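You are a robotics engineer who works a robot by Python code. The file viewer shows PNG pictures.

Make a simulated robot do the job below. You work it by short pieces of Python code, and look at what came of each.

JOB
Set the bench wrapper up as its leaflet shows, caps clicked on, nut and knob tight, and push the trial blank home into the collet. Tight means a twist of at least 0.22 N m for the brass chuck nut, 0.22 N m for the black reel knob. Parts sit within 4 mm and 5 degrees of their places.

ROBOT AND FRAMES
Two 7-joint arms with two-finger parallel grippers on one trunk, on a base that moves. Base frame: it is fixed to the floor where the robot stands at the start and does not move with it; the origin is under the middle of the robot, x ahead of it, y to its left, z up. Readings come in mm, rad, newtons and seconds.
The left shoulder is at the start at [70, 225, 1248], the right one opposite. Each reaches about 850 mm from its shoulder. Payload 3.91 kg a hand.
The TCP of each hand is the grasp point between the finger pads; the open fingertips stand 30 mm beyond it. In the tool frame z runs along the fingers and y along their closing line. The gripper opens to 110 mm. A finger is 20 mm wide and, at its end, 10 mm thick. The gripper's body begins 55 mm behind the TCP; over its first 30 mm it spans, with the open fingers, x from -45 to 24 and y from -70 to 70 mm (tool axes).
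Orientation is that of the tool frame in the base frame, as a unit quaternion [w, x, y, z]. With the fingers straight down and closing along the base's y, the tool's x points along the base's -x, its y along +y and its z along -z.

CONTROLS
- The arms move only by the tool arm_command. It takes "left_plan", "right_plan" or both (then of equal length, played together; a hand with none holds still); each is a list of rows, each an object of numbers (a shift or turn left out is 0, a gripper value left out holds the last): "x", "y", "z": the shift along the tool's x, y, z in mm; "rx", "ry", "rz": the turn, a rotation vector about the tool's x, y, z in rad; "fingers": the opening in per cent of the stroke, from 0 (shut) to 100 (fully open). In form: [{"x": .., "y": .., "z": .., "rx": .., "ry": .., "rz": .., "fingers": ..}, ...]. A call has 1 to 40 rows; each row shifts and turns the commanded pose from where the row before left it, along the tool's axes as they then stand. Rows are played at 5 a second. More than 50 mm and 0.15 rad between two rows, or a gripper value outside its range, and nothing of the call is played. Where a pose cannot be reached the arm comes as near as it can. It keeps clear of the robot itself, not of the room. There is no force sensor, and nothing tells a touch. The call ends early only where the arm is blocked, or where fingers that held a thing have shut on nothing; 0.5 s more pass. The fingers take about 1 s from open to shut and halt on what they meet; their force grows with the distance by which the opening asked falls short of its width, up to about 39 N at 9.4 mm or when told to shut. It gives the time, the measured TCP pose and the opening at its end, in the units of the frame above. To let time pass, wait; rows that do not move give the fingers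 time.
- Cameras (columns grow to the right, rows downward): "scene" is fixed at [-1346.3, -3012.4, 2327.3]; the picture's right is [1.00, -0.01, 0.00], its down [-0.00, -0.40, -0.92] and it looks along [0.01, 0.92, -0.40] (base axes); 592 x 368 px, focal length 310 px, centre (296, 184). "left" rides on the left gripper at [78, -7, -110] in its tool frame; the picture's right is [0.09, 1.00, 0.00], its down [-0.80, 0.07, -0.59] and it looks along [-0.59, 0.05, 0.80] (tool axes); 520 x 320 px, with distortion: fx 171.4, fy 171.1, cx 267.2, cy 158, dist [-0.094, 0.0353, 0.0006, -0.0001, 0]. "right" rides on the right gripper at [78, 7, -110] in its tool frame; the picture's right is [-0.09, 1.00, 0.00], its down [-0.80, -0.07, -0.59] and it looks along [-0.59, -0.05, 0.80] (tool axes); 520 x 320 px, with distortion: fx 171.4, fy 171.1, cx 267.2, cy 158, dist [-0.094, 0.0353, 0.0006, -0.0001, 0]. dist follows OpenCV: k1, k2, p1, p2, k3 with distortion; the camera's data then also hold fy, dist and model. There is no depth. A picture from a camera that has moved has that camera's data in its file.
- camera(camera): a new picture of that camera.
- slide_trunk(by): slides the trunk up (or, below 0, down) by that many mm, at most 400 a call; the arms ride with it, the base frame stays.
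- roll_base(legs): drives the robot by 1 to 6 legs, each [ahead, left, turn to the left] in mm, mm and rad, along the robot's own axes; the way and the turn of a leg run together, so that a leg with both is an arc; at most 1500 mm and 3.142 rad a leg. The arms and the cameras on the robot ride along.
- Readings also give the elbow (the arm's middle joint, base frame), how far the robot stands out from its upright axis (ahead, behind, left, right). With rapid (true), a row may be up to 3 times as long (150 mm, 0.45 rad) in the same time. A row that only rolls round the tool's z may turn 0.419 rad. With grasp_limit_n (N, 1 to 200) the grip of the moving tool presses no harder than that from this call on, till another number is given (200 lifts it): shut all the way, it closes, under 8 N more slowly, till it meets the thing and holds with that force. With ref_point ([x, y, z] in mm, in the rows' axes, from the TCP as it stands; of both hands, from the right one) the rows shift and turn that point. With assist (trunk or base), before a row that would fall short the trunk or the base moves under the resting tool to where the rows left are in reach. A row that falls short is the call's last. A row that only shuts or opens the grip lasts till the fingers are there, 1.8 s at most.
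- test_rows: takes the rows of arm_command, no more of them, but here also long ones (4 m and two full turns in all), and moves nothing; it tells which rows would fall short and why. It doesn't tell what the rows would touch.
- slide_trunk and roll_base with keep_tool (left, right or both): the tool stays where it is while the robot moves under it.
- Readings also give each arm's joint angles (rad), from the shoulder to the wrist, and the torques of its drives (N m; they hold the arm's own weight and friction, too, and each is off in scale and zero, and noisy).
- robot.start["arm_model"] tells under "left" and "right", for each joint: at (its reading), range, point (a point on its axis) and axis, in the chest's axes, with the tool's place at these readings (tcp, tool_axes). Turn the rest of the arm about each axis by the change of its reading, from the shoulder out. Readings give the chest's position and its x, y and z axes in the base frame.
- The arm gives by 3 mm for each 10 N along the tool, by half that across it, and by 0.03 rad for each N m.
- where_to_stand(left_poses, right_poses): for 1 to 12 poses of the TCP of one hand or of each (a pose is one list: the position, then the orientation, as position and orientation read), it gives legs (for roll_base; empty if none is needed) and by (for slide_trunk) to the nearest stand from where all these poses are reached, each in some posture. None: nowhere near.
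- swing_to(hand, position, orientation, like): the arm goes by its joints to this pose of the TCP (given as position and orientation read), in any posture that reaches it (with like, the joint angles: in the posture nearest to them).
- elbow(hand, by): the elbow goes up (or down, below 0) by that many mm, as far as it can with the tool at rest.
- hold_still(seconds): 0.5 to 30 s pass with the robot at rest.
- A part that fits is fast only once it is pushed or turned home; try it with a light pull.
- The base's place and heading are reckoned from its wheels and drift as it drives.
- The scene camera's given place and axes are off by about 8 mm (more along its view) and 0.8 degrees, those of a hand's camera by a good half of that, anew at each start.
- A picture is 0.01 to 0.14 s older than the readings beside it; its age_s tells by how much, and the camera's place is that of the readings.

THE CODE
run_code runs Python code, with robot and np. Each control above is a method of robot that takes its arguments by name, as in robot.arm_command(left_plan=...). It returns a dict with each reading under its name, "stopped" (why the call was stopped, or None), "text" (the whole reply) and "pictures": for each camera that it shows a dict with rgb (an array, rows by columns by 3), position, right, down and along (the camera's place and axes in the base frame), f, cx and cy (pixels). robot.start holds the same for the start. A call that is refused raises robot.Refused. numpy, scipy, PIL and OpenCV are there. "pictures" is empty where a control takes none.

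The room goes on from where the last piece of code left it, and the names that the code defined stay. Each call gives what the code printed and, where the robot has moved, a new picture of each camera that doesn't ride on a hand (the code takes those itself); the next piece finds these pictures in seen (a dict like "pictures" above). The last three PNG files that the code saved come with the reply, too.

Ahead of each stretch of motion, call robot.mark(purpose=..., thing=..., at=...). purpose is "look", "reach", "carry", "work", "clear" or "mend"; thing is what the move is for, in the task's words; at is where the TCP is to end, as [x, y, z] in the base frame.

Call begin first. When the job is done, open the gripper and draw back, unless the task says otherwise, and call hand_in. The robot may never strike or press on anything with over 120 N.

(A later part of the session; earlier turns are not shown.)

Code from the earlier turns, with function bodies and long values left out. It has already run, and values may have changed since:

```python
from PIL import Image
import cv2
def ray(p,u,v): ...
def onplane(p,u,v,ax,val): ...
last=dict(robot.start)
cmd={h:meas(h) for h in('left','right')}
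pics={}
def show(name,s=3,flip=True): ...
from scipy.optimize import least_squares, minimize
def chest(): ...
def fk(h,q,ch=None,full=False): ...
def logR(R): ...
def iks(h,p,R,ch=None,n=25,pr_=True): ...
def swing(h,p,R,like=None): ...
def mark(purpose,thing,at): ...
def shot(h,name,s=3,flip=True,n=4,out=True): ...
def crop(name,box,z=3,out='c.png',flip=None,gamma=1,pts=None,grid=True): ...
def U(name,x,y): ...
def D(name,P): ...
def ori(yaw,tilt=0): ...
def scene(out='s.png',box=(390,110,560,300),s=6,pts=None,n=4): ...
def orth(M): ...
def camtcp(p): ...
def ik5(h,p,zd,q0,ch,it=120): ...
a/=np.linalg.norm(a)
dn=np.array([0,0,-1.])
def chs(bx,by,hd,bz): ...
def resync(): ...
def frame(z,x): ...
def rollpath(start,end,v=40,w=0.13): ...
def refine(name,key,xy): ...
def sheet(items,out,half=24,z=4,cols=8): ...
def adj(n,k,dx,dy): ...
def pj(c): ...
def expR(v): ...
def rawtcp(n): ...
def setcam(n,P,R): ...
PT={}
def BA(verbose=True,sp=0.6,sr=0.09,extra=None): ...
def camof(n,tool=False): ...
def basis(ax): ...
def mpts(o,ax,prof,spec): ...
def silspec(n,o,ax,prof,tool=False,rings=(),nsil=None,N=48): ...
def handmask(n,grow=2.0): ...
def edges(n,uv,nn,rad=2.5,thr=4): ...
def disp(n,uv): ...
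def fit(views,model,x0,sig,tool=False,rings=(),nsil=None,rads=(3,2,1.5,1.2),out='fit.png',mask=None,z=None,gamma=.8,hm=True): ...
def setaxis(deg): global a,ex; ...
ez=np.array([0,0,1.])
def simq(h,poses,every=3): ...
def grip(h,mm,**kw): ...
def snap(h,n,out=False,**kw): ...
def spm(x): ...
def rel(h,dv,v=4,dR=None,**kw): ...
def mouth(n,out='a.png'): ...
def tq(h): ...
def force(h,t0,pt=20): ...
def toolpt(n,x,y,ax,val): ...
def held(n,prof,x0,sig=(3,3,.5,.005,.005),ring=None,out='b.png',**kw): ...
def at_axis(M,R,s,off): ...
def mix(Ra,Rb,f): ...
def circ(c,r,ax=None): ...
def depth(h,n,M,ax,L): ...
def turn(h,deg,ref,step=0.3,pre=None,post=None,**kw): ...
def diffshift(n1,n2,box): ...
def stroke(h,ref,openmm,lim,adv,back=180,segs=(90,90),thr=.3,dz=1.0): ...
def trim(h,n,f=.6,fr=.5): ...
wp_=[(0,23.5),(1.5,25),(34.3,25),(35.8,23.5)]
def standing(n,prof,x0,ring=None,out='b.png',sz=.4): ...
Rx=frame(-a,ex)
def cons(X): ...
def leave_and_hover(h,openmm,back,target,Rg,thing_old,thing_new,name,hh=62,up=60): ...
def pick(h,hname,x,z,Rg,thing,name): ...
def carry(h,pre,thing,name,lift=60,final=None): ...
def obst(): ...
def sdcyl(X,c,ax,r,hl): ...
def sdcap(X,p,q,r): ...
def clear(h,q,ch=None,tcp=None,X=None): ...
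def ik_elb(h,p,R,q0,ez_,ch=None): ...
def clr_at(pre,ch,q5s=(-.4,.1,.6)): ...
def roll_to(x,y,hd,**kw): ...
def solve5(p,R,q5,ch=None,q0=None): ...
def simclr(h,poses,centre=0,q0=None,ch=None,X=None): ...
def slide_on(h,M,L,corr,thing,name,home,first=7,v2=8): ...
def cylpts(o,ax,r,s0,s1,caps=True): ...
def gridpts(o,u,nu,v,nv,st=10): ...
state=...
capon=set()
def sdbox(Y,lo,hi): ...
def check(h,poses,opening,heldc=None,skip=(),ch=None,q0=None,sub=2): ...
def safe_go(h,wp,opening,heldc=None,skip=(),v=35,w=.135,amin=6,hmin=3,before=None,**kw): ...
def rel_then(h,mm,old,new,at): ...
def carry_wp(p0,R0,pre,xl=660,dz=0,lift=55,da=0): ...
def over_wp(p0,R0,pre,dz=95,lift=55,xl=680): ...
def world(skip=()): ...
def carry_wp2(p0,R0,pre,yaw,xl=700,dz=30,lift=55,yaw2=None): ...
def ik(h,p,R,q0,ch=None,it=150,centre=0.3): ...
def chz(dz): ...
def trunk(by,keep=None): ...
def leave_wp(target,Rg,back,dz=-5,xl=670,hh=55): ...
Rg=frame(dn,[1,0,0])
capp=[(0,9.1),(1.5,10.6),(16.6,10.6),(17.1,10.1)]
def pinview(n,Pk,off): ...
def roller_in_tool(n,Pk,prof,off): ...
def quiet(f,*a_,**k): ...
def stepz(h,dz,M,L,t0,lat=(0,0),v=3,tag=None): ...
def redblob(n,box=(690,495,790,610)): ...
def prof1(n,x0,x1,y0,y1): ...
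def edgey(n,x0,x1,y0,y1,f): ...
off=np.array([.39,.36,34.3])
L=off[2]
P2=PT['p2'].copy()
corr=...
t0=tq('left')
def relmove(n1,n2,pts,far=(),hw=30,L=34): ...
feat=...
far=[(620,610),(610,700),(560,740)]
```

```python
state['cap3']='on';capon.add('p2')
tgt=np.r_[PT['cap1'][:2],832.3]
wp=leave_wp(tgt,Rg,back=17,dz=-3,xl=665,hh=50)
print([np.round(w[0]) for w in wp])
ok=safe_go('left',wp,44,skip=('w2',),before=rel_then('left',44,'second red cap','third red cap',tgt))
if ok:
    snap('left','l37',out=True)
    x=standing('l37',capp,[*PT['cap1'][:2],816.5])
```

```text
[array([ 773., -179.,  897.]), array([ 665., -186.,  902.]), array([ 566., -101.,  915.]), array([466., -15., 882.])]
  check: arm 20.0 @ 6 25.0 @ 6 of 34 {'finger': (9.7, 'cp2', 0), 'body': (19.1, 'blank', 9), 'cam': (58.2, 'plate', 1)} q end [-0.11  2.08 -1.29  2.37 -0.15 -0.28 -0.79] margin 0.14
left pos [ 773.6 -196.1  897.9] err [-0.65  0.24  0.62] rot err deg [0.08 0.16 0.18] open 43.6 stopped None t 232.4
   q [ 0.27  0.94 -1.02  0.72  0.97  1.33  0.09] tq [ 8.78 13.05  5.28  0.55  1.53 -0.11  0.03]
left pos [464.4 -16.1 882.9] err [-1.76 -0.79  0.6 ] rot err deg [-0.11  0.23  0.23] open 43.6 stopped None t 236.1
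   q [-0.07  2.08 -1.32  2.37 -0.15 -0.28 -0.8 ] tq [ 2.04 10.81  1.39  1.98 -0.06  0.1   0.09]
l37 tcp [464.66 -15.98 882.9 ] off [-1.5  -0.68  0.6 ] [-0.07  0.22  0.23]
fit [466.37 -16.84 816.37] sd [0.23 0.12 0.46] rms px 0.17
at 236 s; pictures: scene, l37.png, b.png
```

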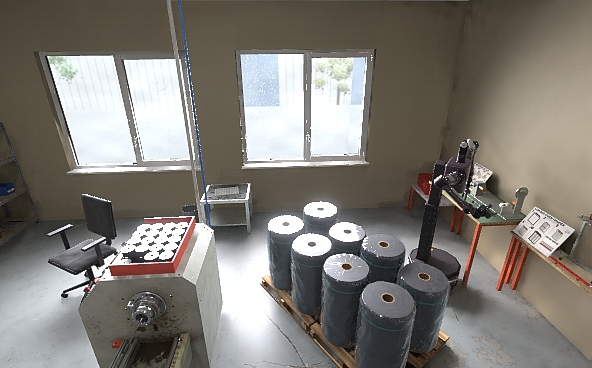

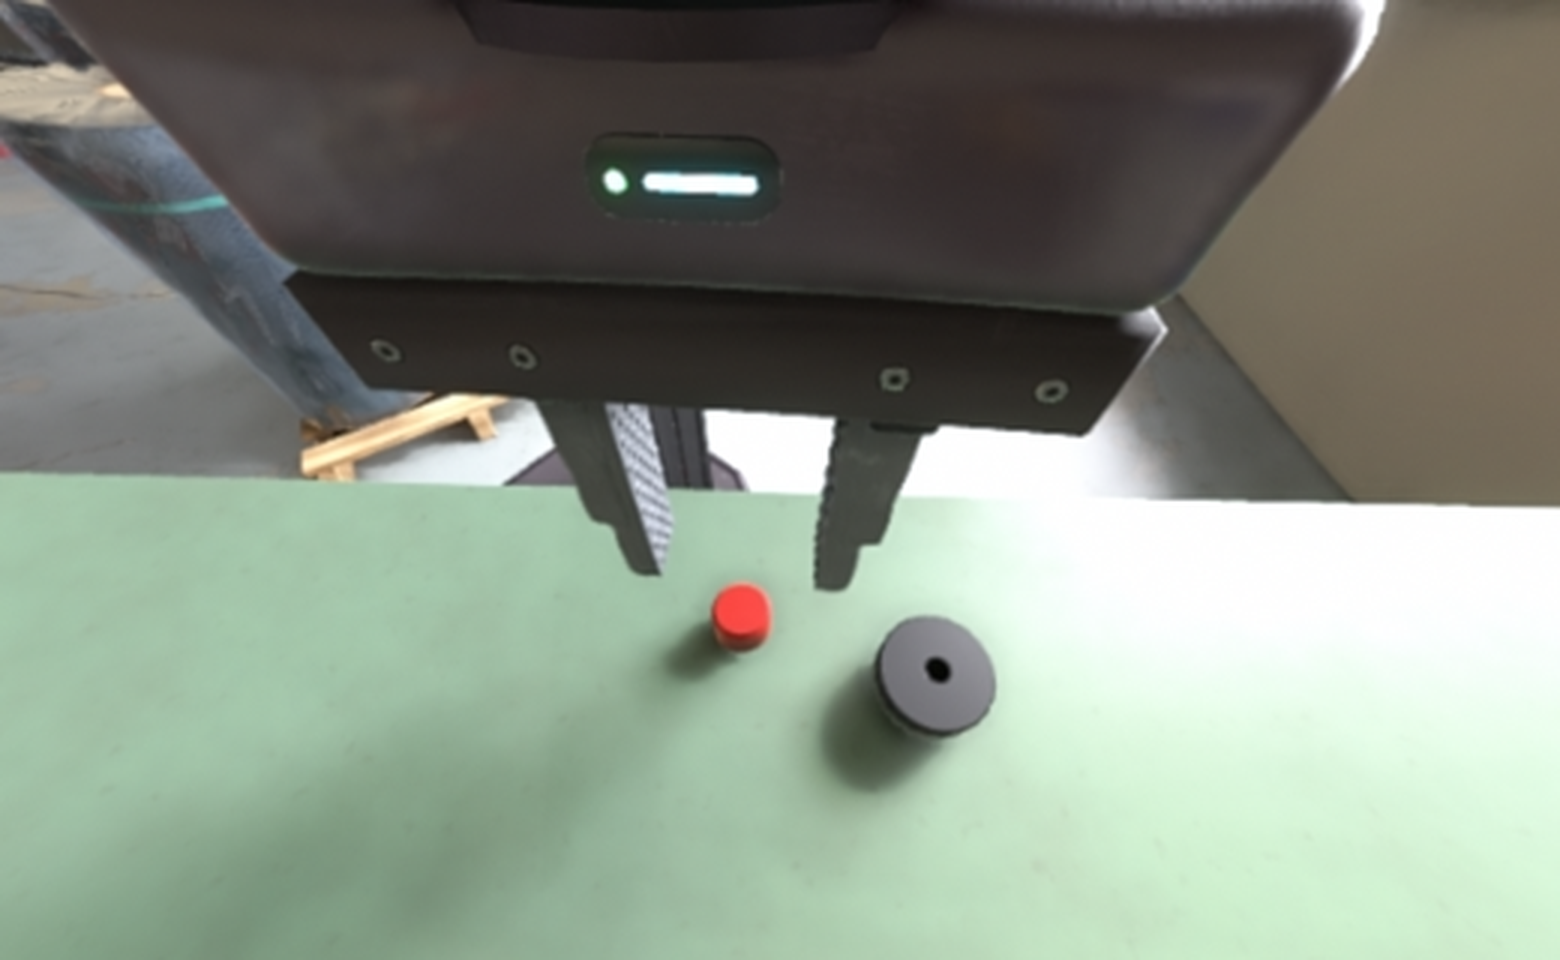

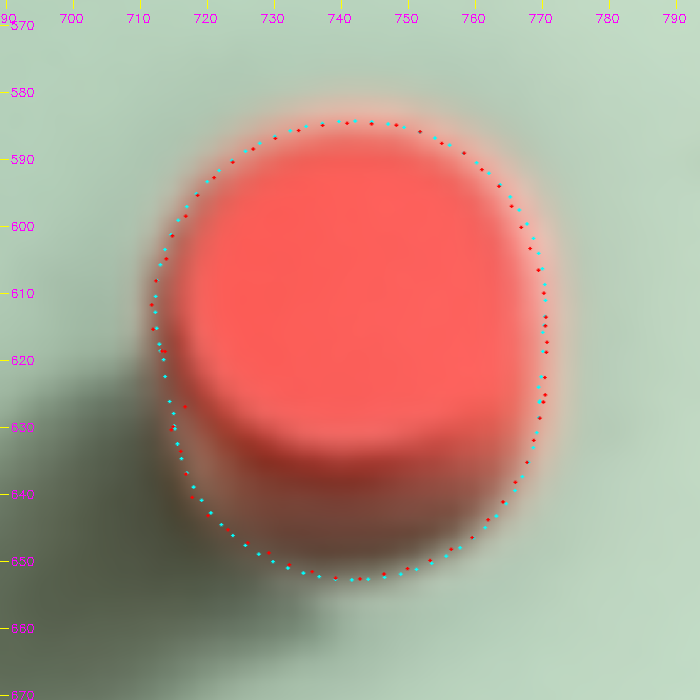

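```python
pick('left','l37',x,832.0,Rg,'third red cap','l38')
P,R=rawtcp('l38');print('cap end by table',P[2]-799.4)
xc=held('l38',capp,[0,0,P[2]-799.4-17.1,0,0],sig=(2,.3,.5,.003,.003),out='c.png',hm=False,mask=lambda n,sp,d:np.abs(d[:,0]-740)<30)
if 19.5<last['left_opening']<22 and abs(xc[0])<3.5:
    state['cap1']='held';off=np.array([xc[0],xc[1],xc[2]+17.1]);L=off[2];P1=PT['p1'].copy()
    pre=at_axis(P1,Rx,-7,off);mark('carry','third red cap',pre[0])
    wp=carry_wp(cmd['left'][0],Rg,pre,xl=660,dz=4,lift=50)
    ok=safe_go('left',wp,21,heldc=[(10.6,L-17.1,L)])
    if ok:
        snap('left','l39',out=True);corr,gap=roller_in_tool('l39',P1,wp_,off);print(corr,gap)
```

```text
left pos [465.8 -16.7 832.7] err [-0.57  0.14  0.7 ] rot err deg [ 0.11 -0.   -0.11] open 43.6 stopped None t 237.2
   q [-0.1   1.87 -1.29  2.23 -0.18 -0.35 -0.83] tq [ 2.03 12.2   1.32  2.6  -0.03 -0.02  0.1 ]
left pos [466.  -16.9 832.6] err [-0.37 -0.06  0.6 ] rot err deg [ 0.11  0.11 -0.11] open 20.9 stopped None t 238.2
   q [-0.1   1.87 -1.29  2.23 -0.18 -0.35 -0.82] tq [ 2.14 11.72  1.26  2.34  0.07 -0.03  0.05]
l38 tcp [466.29 -16.82 831.97] off [-0.08  0.03 -0.03] [ 0.13  0.19 -0.16]
cap end by table 32.5690296794902
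fit [ 0.36  0.36 15.7  -0.    0.  ] sd [0.35 0.2  0.57 0.   0.  ] rms px 0.12
  check: arm 17.0 @ 28 20.0 @ 28 of 32 {'finger': (11.1, 'p1', 31), 'body': (17.6, 'blank', 25), 'cam': (58.6, 'plate', 31), 'held0': (7.0, 'p1', 31)} q end [ 0.2   1.06 -1.22  0.91  1.21  1.13  0.16] margin 0.15
left pos [ 718.5 -183.4  899.7] err [-1.7  3.2  2. ] rot err deg [0.32 0.01 0.01] open 20.9 stopped None t 242.0
   q [ 0.19  1.08 -1.22  0.94  1.22  1.12  0.15] tq [ 7.77 13.61  4.52  0.16  1.57 -0.27 -0.03]
l39 tcp [ 718.93 -183.45  900.  ] off [-1.28  3.15  2.29] [0.3  0.03 0.03]
fit [ 0.8  -1.51 58.26] sd [0.28 0.13 0.85] rms px 0.22
fit [ 0.19  0.34 15.7  -0.   -0.  ] sd [0.16 0.17 0.2  0.   0.  ] rms px 0.20
pin [ 0.81 -1.19 43.56] cap [ 0.19  0.34 15.7 ] corr [ 0.62 -1.53]
[ 0.62 -1.53] 10.754616616768693
at 242 s; pictures: scene, l39.png, a.png, c.png
```

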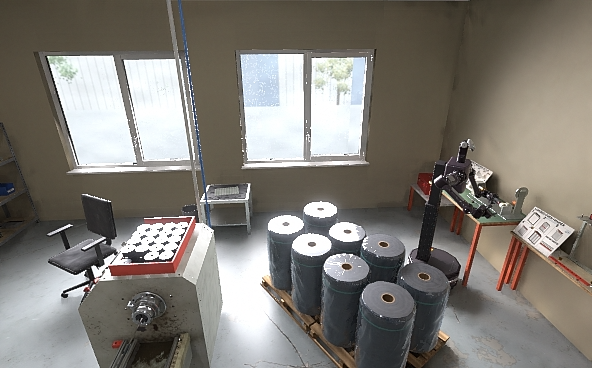

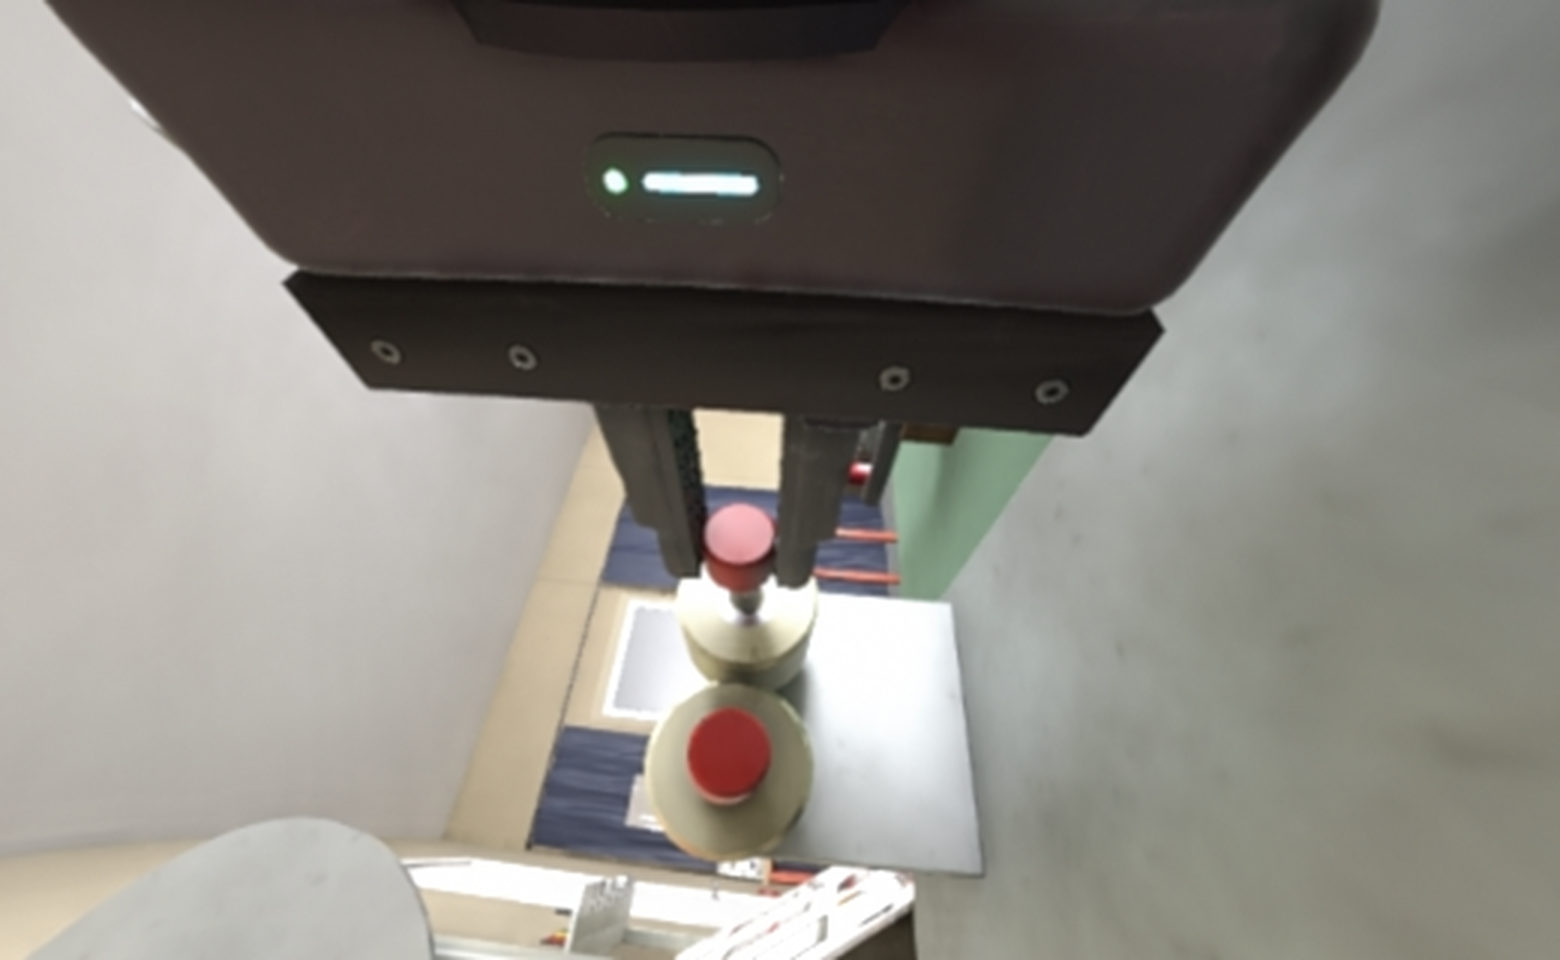

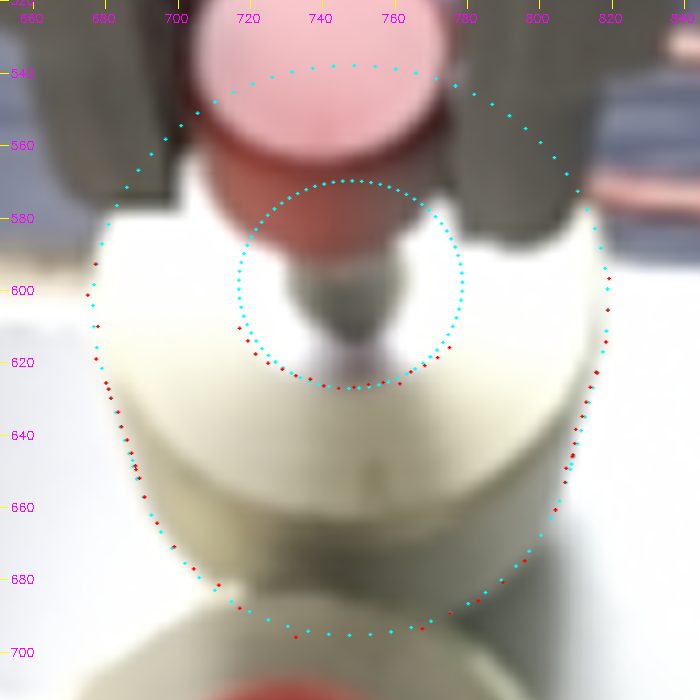

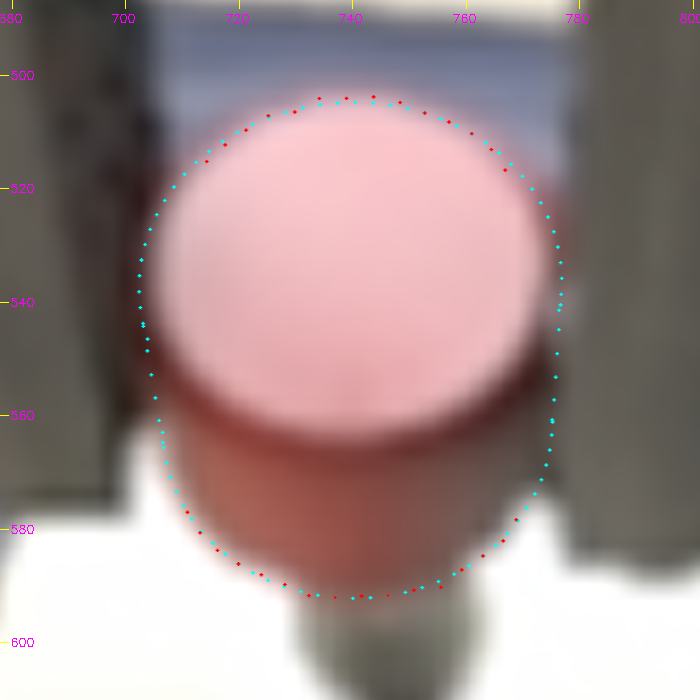

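```python
t0=tq('left')
ok=slide_on('left',P1,L,corr*.75,'third red cap','l40',15.5,first=7,v2=6)
d=(rawtcp('l40')[0]+rawtcp('l40')[1][:,2]*L-P1)@-a
feat=[PT['p2']+5*a,PT['p2']-15*a+25*ez,PT['p2']-15*a-25*ez,PT['p2']-15*a+25*ex,PT['p4']-57*a-65*ez,PT['p4']-57*a-60*ex-25*ez,PT['p4']-57*a-40*ex-50*ez,PT['b4'],PT['b3'],PT['b4']+98*ez,PT['bl_r']]
far=[(620,610),(610,700),(560,740),(880,540)]
if ok and d>8:
    stepz('left',9.5,P1,L,t0,v=3.5,tag='w1_');relmove('l40','w1_',feat,far,L=L)
    mark('work','third red cap (light pull)',cmd['left'][0]+17*a)
    d=(rawtcp('w1_')[0]+rawtcp('w1_')[1][:,2]*L-P1)@-a
    stepz('left',-(25-((d+11.5)/2-3.3)),P1,L,t0,v=6,tag='w2_');relmove('w1_','w2_',feat,far,L=L);relmove('l40','w2_',feat,far,L=L)
    Image.fromarray(np.hstack([crop(n,(660,490,830,700),3,None,gamma=.7) for n in('l40','w1_','w2_')])).save('a.png')
```

```text
left pos [ 721.2 -198.8  897.5] err [-0.34  1.75  0.94] rot err deg [-0.25  0.07  0.26] open 20.9 stopped None t 243.4
   q [ 0.23  1.07 -1.26  0.96  1.18  1.09  0.12] tq [ 6.31 12.11  4.26  0.78  1.77  0.19  0.01]
   force by hand (ex,a,z) [-2.44 -0.4   0.63] dtq7 0.04
   depth 5.233344939138274
left pos [ 720.5 -205.1  898.3] err [-1.56  3.93  1.74] rot err deg [-0.    0.08  0.1 ] open 20.9 stopped None t 244.1
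   q [ 0.25  1.08 -1.29  0.98  1.16  1.07  0.09] tq [ 9.2  10.06  4.82  1.35  1.57 -0.07 -0.02]
   force by hand (ex,a,z) [-0.75 -5.99 -0.17] dtq7 0.01
l40 tcp [ 721.04 -204.82  897.51] off [-1.03  4.21  0.95] [-0.02  0.06  0.1 ]
   depth 11.2 cmd depth 15.5 axis in tool [0.61 0.56]
cmd 25.0 depth 12.0 F tool [ 0.94 -3.77 20.38] open 20.9 None
   move l40 w1_ tip shift [ 0.32 -0.    0.72] rot deg [0.09 0.08 0.1 ] n 13 rms 0.78
cmd 8.4 depth 12.0 F tool [-3.78  0.07 -5.13] open 20.9 None
   move w1_ w2_ tip shift [-0.01  0.01  0.1 ] rot deg [-0.03  0.02 -0.06] n 10 rms 0.28
   move l40 w2_ tip shift [ 0.26 -0.03  0.8 ] rot deg [0.06 0.11 0.06] n 11 rms 0.71
at 246 s; pictures: scene, a.png
```

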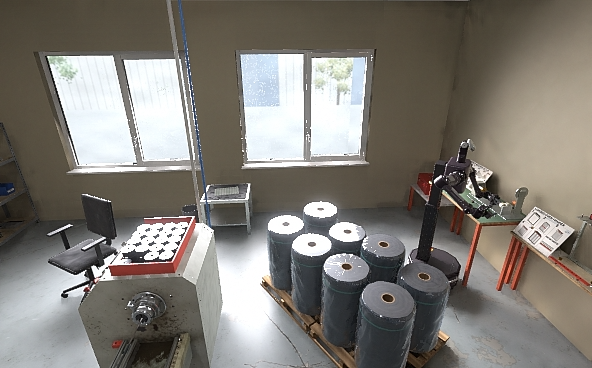

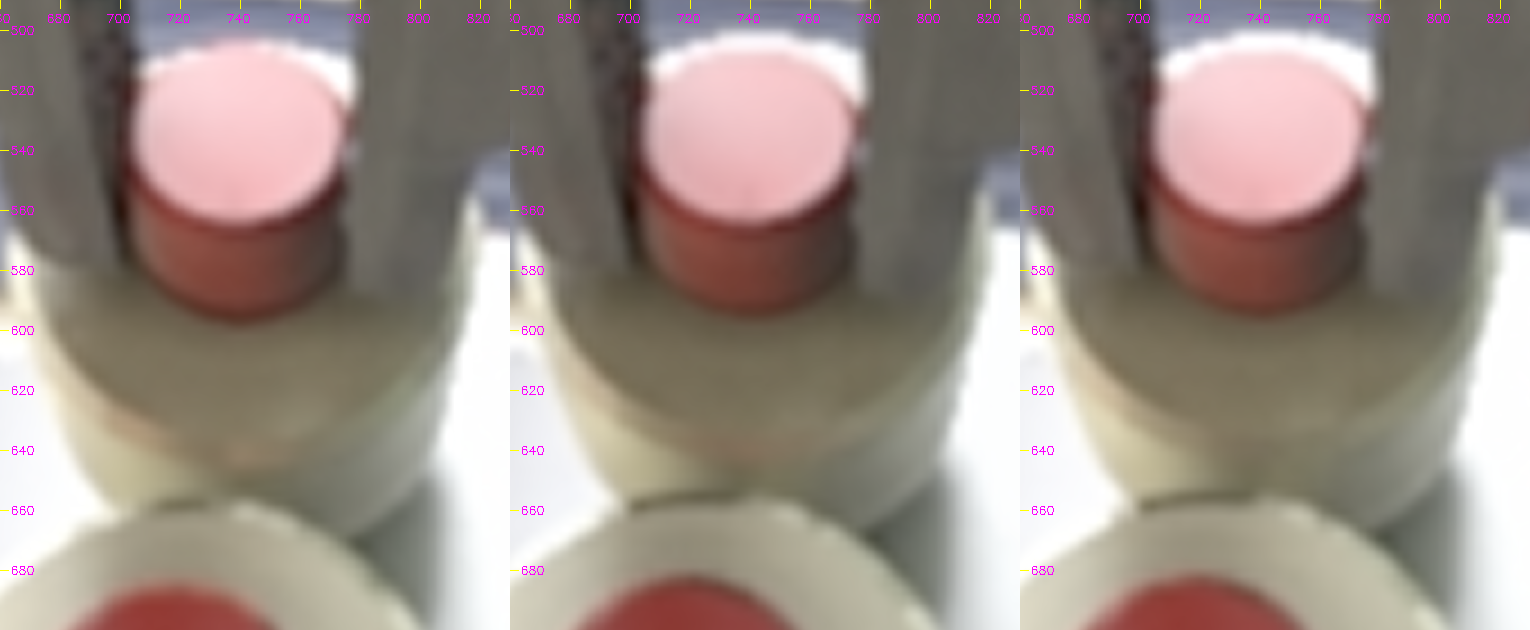

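```python
def bestviews(X,k=6):
    o=[]
    for n,p in pics.items():
        if 'hand' not in p:continue
        c=np.array(p['position']);v=X-c
        if v@np.array(p['along'])<.45*np.linalg.norm(v):continue
        d=D(n,np.array([X]))[0]
        if 10<d[0]<1550 and 10<d[1]<950:
            _,u,vv=U(n,*d)
            if not handmask(n)[int(vv),int(u)]:o.append((round(np.linalg.norm(v)),n,np.round(d)))
    return sorted(o,key=lambda t:t[0])[:k]
for k in('reel','flange','p4'):print(k,bestviews(PT[k],30 if k=='p4' else 8))
def tiles(X,ns,half,S=500,out='a.png',pts=None,gamma=.9):
    T=[]
    for n in ns:
        d=D(n,np.array([X]))[0];dist=np.linalg.norm(X-np.array(pics[n]['position']));h=half*513/dist*1.3
        t=crop(n,(d[0]-h,d[1]-h,d[0]+h+1,d[1]+h+1),S/(2*h),None,gamma=gamma,pts=pts)[:S,:S].copy();cv2.putText(t,n,(5,S-10),0,.7,(255,255,0),2);T.append(t)
    while len(T)>3 and len(T)%3:T.append(np.zeros_like(T[0]))
    Image.fromarray(np.hstack(T) if len(T)<=3 else np.vstack([np.hstack(T[i:i+3]) for i in range(0,len(T),3)])).save(out)
tiles(PT['reel'],[v[1] for v in bestviews(PT['reel'],6)],100,out='a.png')
tiles(PT['flange'],[v[1] for v in bestviews(PT['flange'],6)],100,out='b.png')
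```

```text
reel [(591, 'r23', array([910., 801.])), (593, 'r28', array([616., 723.])), (594, 'r20', array([909., 775.])), (594, 'r27', array([616., 723.])), (595, 'r19', array([909., 774.])), (595, 'r26', array([616., 724.])), (597, 'r24', array([617., 724.])), (597, 'r25', array([618., 724.]))]
flange [(235, 'l7', array([137., 926.])), (381, 'l2', array([678., 789.])), (424, 'r23', array([966., 793.])), (429, 'r19', array([964., 755.])), (429, 'r20', array([965., 756.])), (432, 'r28', array([571., 667.])), (433, 'r27', array([571., 668.])), (434, 'r26', array([572., 669.]))]
p4 [(160, 'l22', array([329., 932.])), (164, 'l21', array([373., 920.])), (164, 'l32', array([345., 944.])), (166, 'l26', array([354., 945.])), (208, 'l35', array([ 81., 895.])), (209, 'l17', array([ 96., 862.])), (686, 'r33', array([733., 821.])), (687, 'r34', array([731., 821.])), (687, 'r35', array([732., 821.])), (689, 'r36', array([733., 818.])), (954, 'r37', array([877., 757.]))]
at 246 s; pictures: a.png, b.png
```

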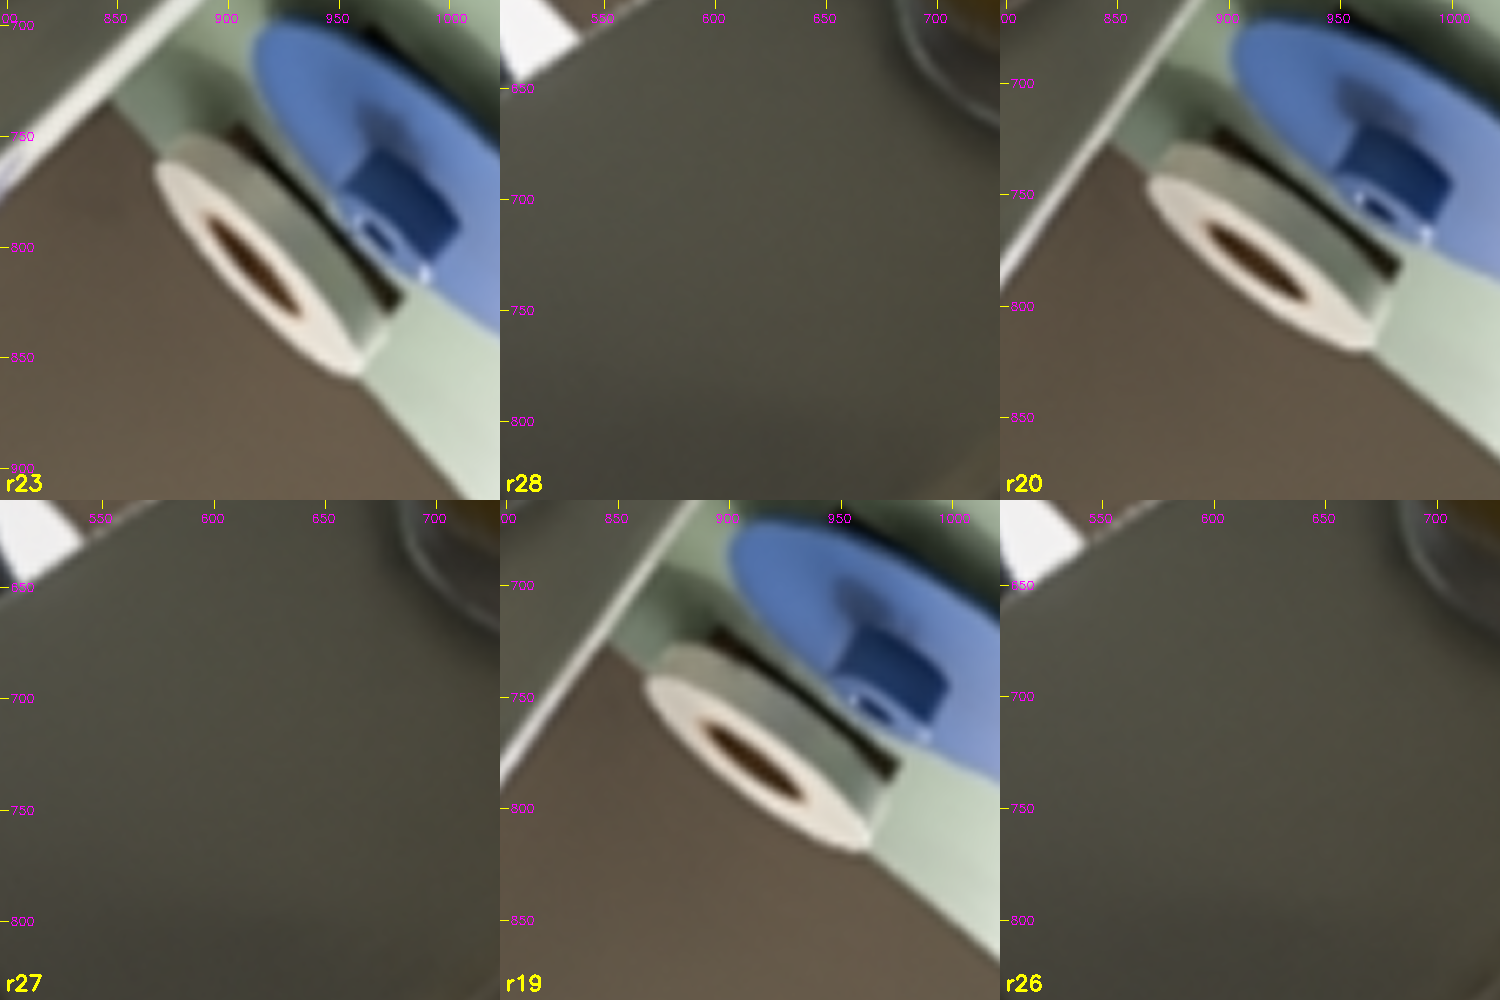

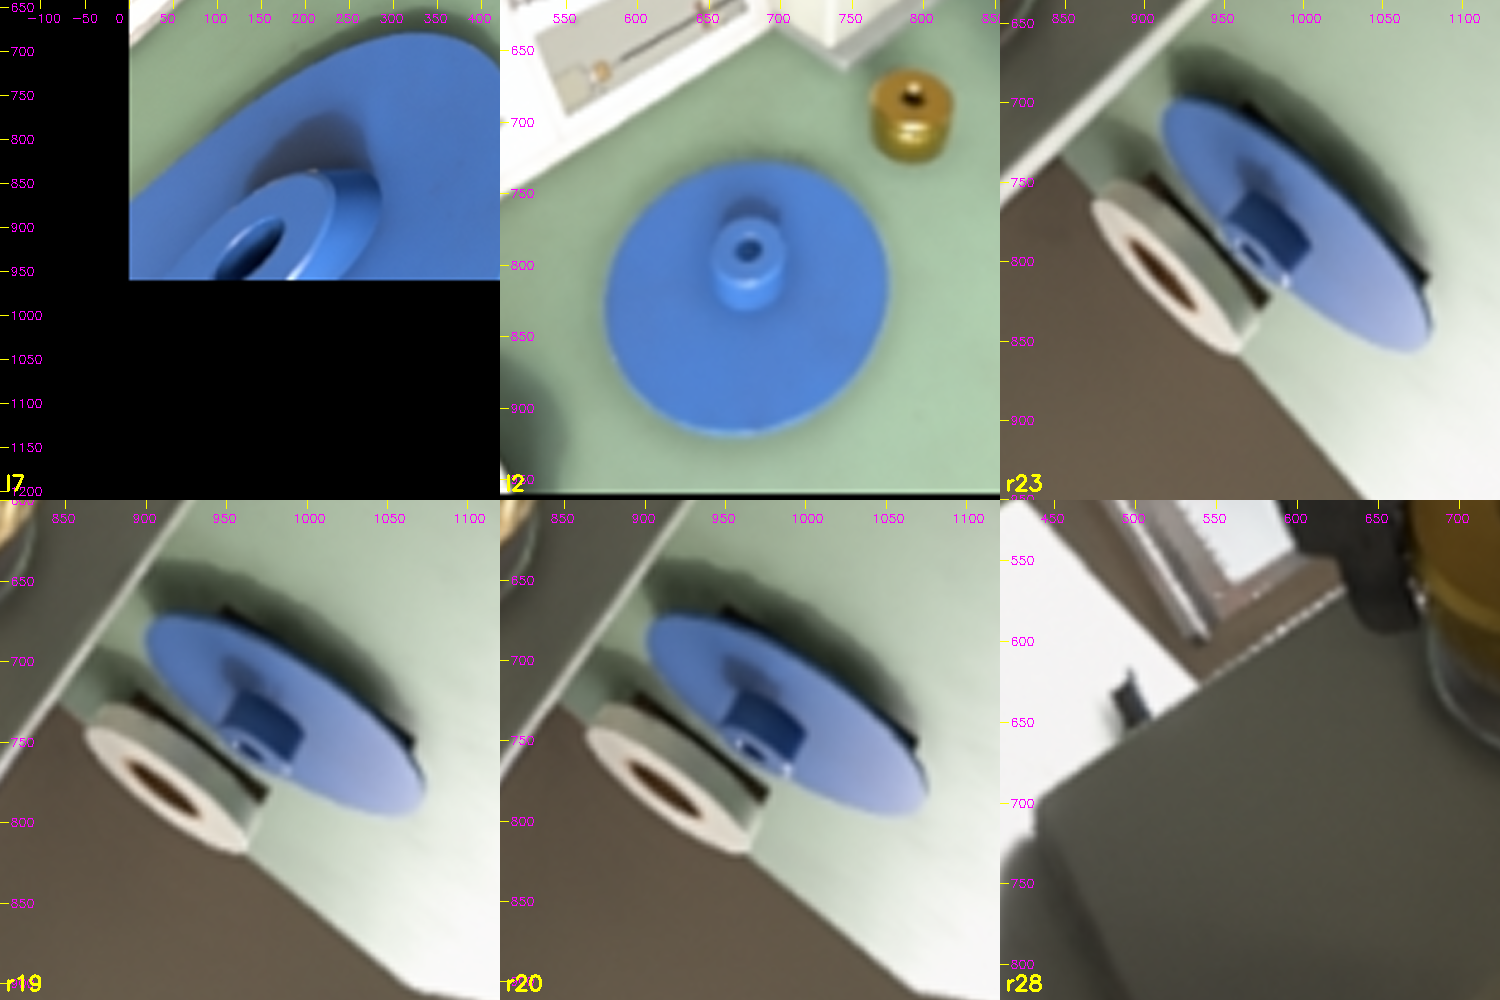

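```python
xr=fit(['r19','r20','r23'],lambda x:(x[:3],dn,[(0,x[3]),(x[4],x[3]),(0,x[5])]),[*PT['reel'],50,16,23],[5,5,3,4,4,3],rings=(0,2),nsil=2,out='a.png',rads=(2,1.5,1))
tiles(PT['p4']-35*a,['l21','l22','l26','l35','l17','l23'],90,out='b.png')
print([ (n,np.round(pics[n]['position'])) for n in ['l0','l1','l2','l3','l4','l5'] if n in pics])
show('l2')
```

```text
fit [579.1  504.64 834.39  53.39  18.02  23.35] sd [ 2.33 11.63  2.82  1.16  0.47  0.59] rms px 0.29
[('l0', array([ 231.,   25., 1295.])), ('l1', array([ 595.,  469., 1133.])), ('l2', array([ 413.,  481., 1147.])), ('l3', array([ 641.,  654., 1147.])), ('l4', array([ 640.,  653., 1147.])), ('l5', array([ 640.,  653., 1147.]))]
at 246 s; pictures: a.png, b.png, l2.png
```

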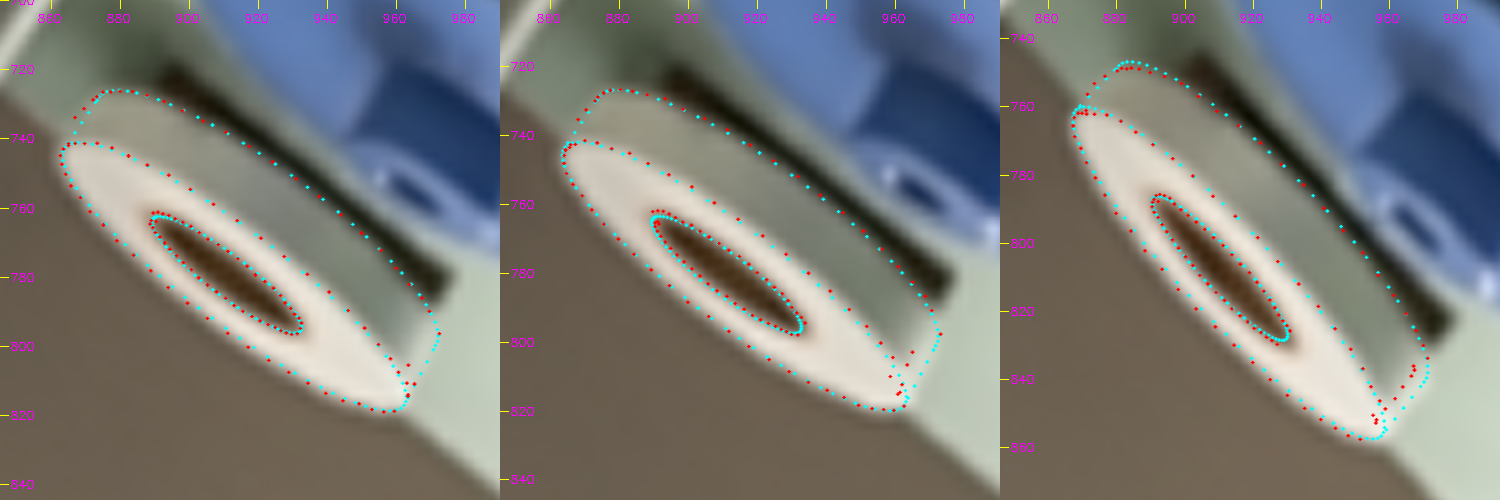

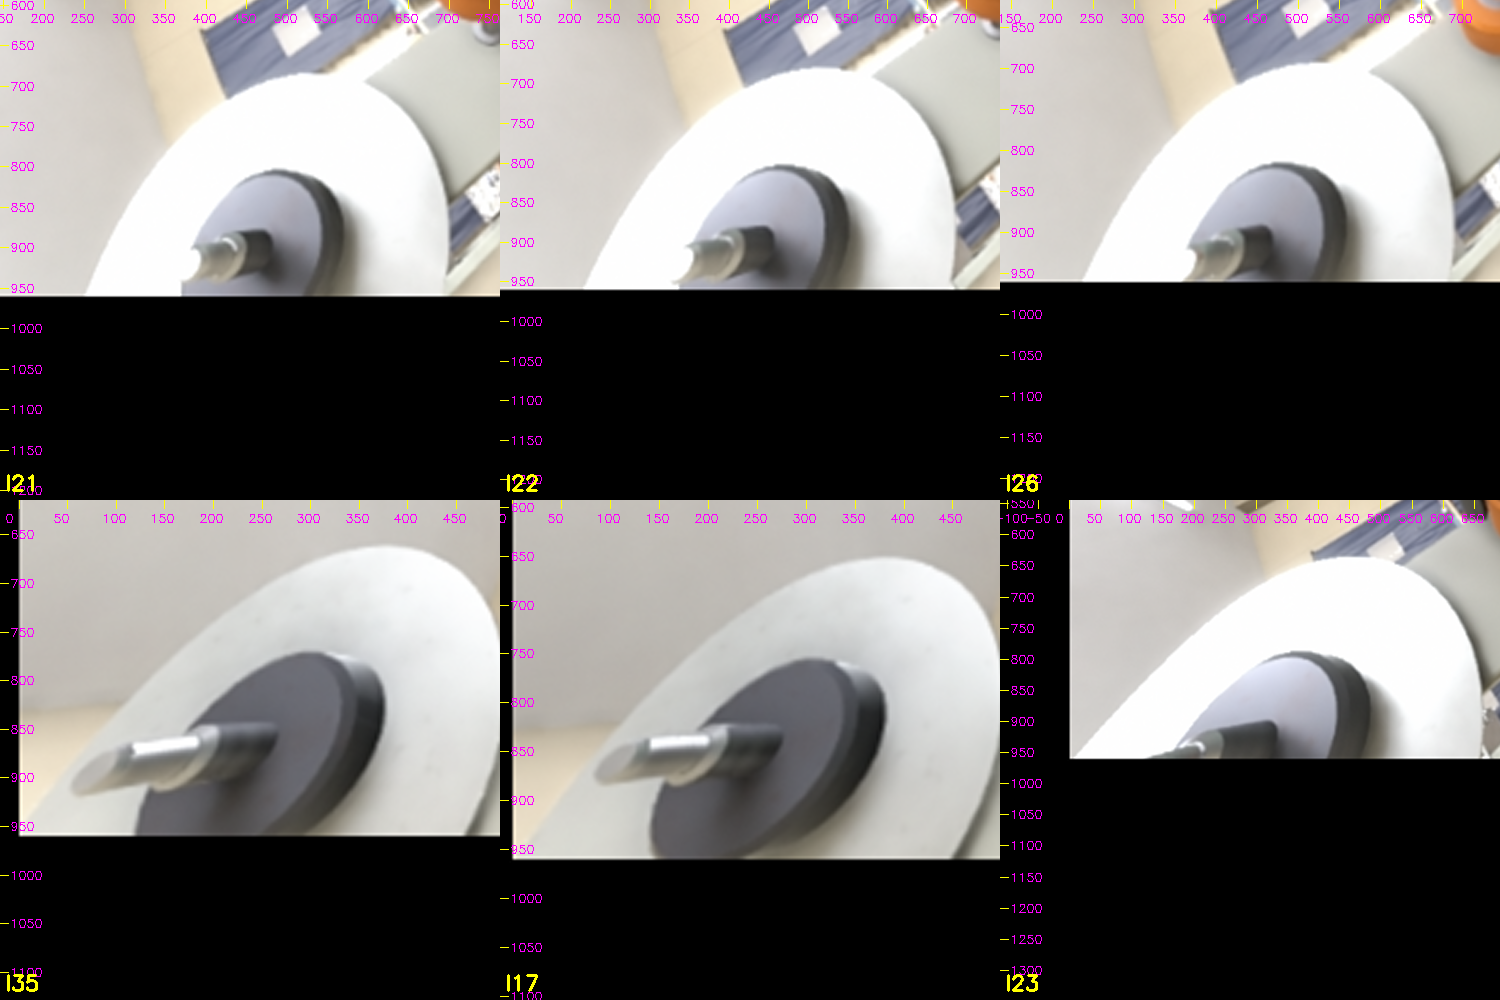

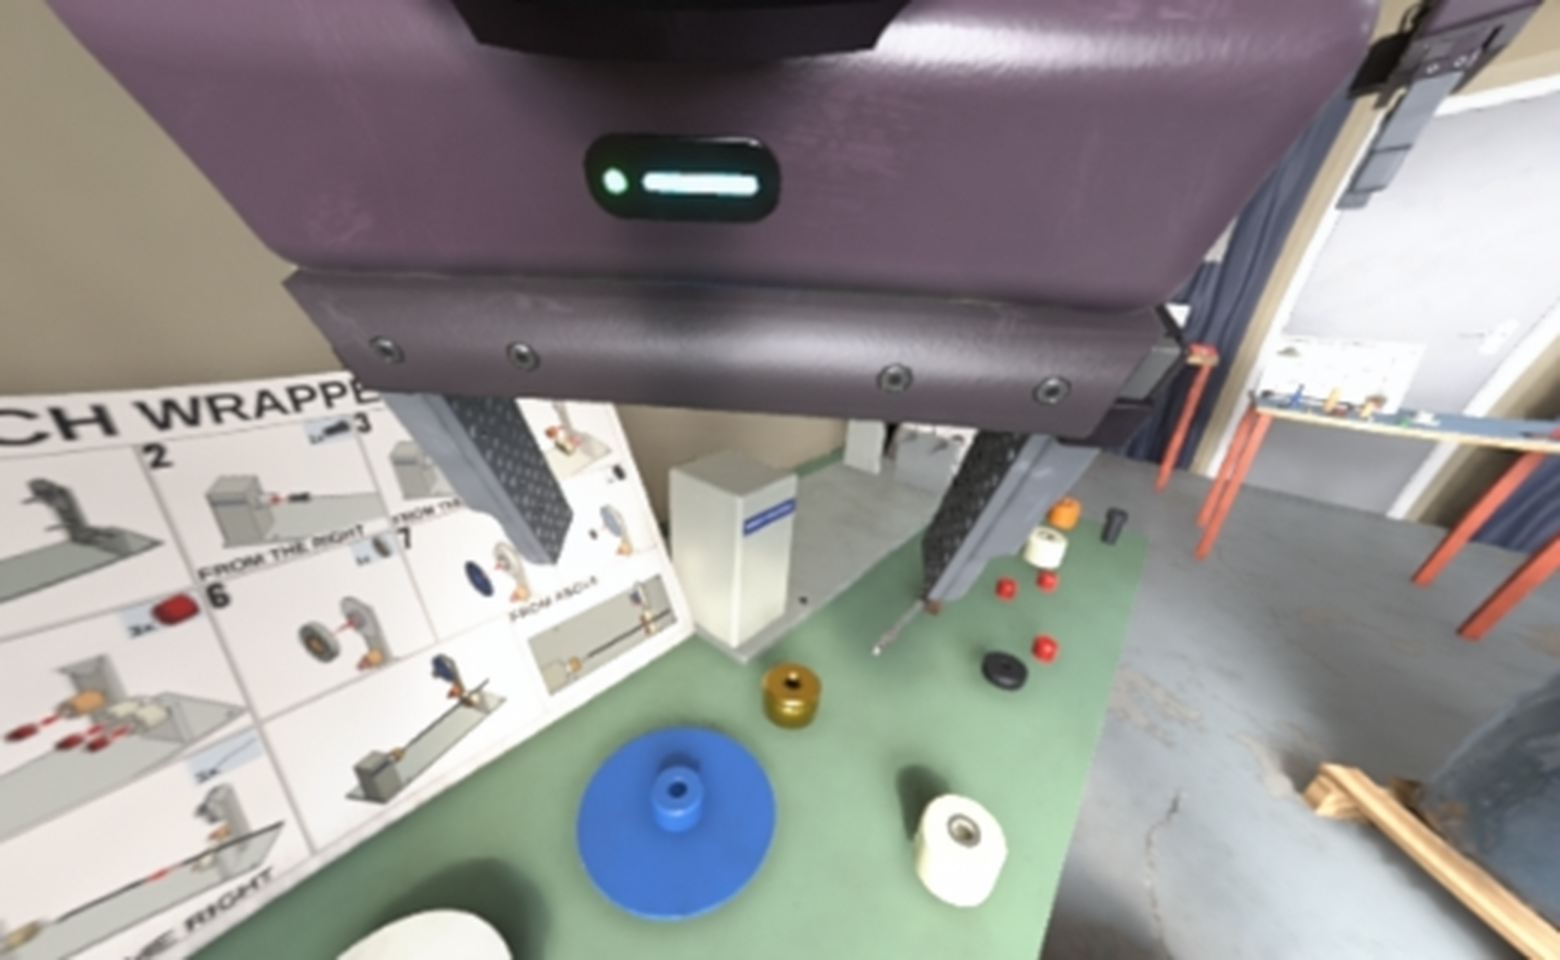

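```python
print('l2 est' , 'est' in pics['l2'], 'l1', 'est' in pics['l1'])
print(onplane(*U('l2',450,911),2,830),onplane(*U('l2',508,950),2,830),onplane(*U('l2',345,955),2,830))
for y0,z0 in((505,834),(520,830),(535,827)):
    pass
crop('l2',(280,860,580,960),4,'c.png',pts=np.vstack([cylpts(np.array([579,505,834.]),dn,53.4,0,18,False)[::2]]))
show('l1')
ax_views=['l21','l22','l26','l35','l17','l23','l36']
xh=fit(ax_views[:6],lambda x:(x[:3],a,[(0,x[3]),(x[4]-2,x[3]),(x[4],x[3]-2),(0,x[5])]),[873,-265.5,1035,24,16,65],[4,4,4,2,5,3],rings=(2,3),nsil=3,out='b.png',rads=(4,3,2,1.5))
```

```text
l2 est True l1 True
[615.3  481.95 830.  ] [578.05 466.62 830.  ] [630.93 522.72 830.  ]
fit [ 872.75 -263.25 1034.54   24.33   17.64   64.97] sd [0.06 0.25 0.13 0.08 0.22 0.11] rms px 0.59
at 246 s; pictures: c.png, l1.png, b.png
```

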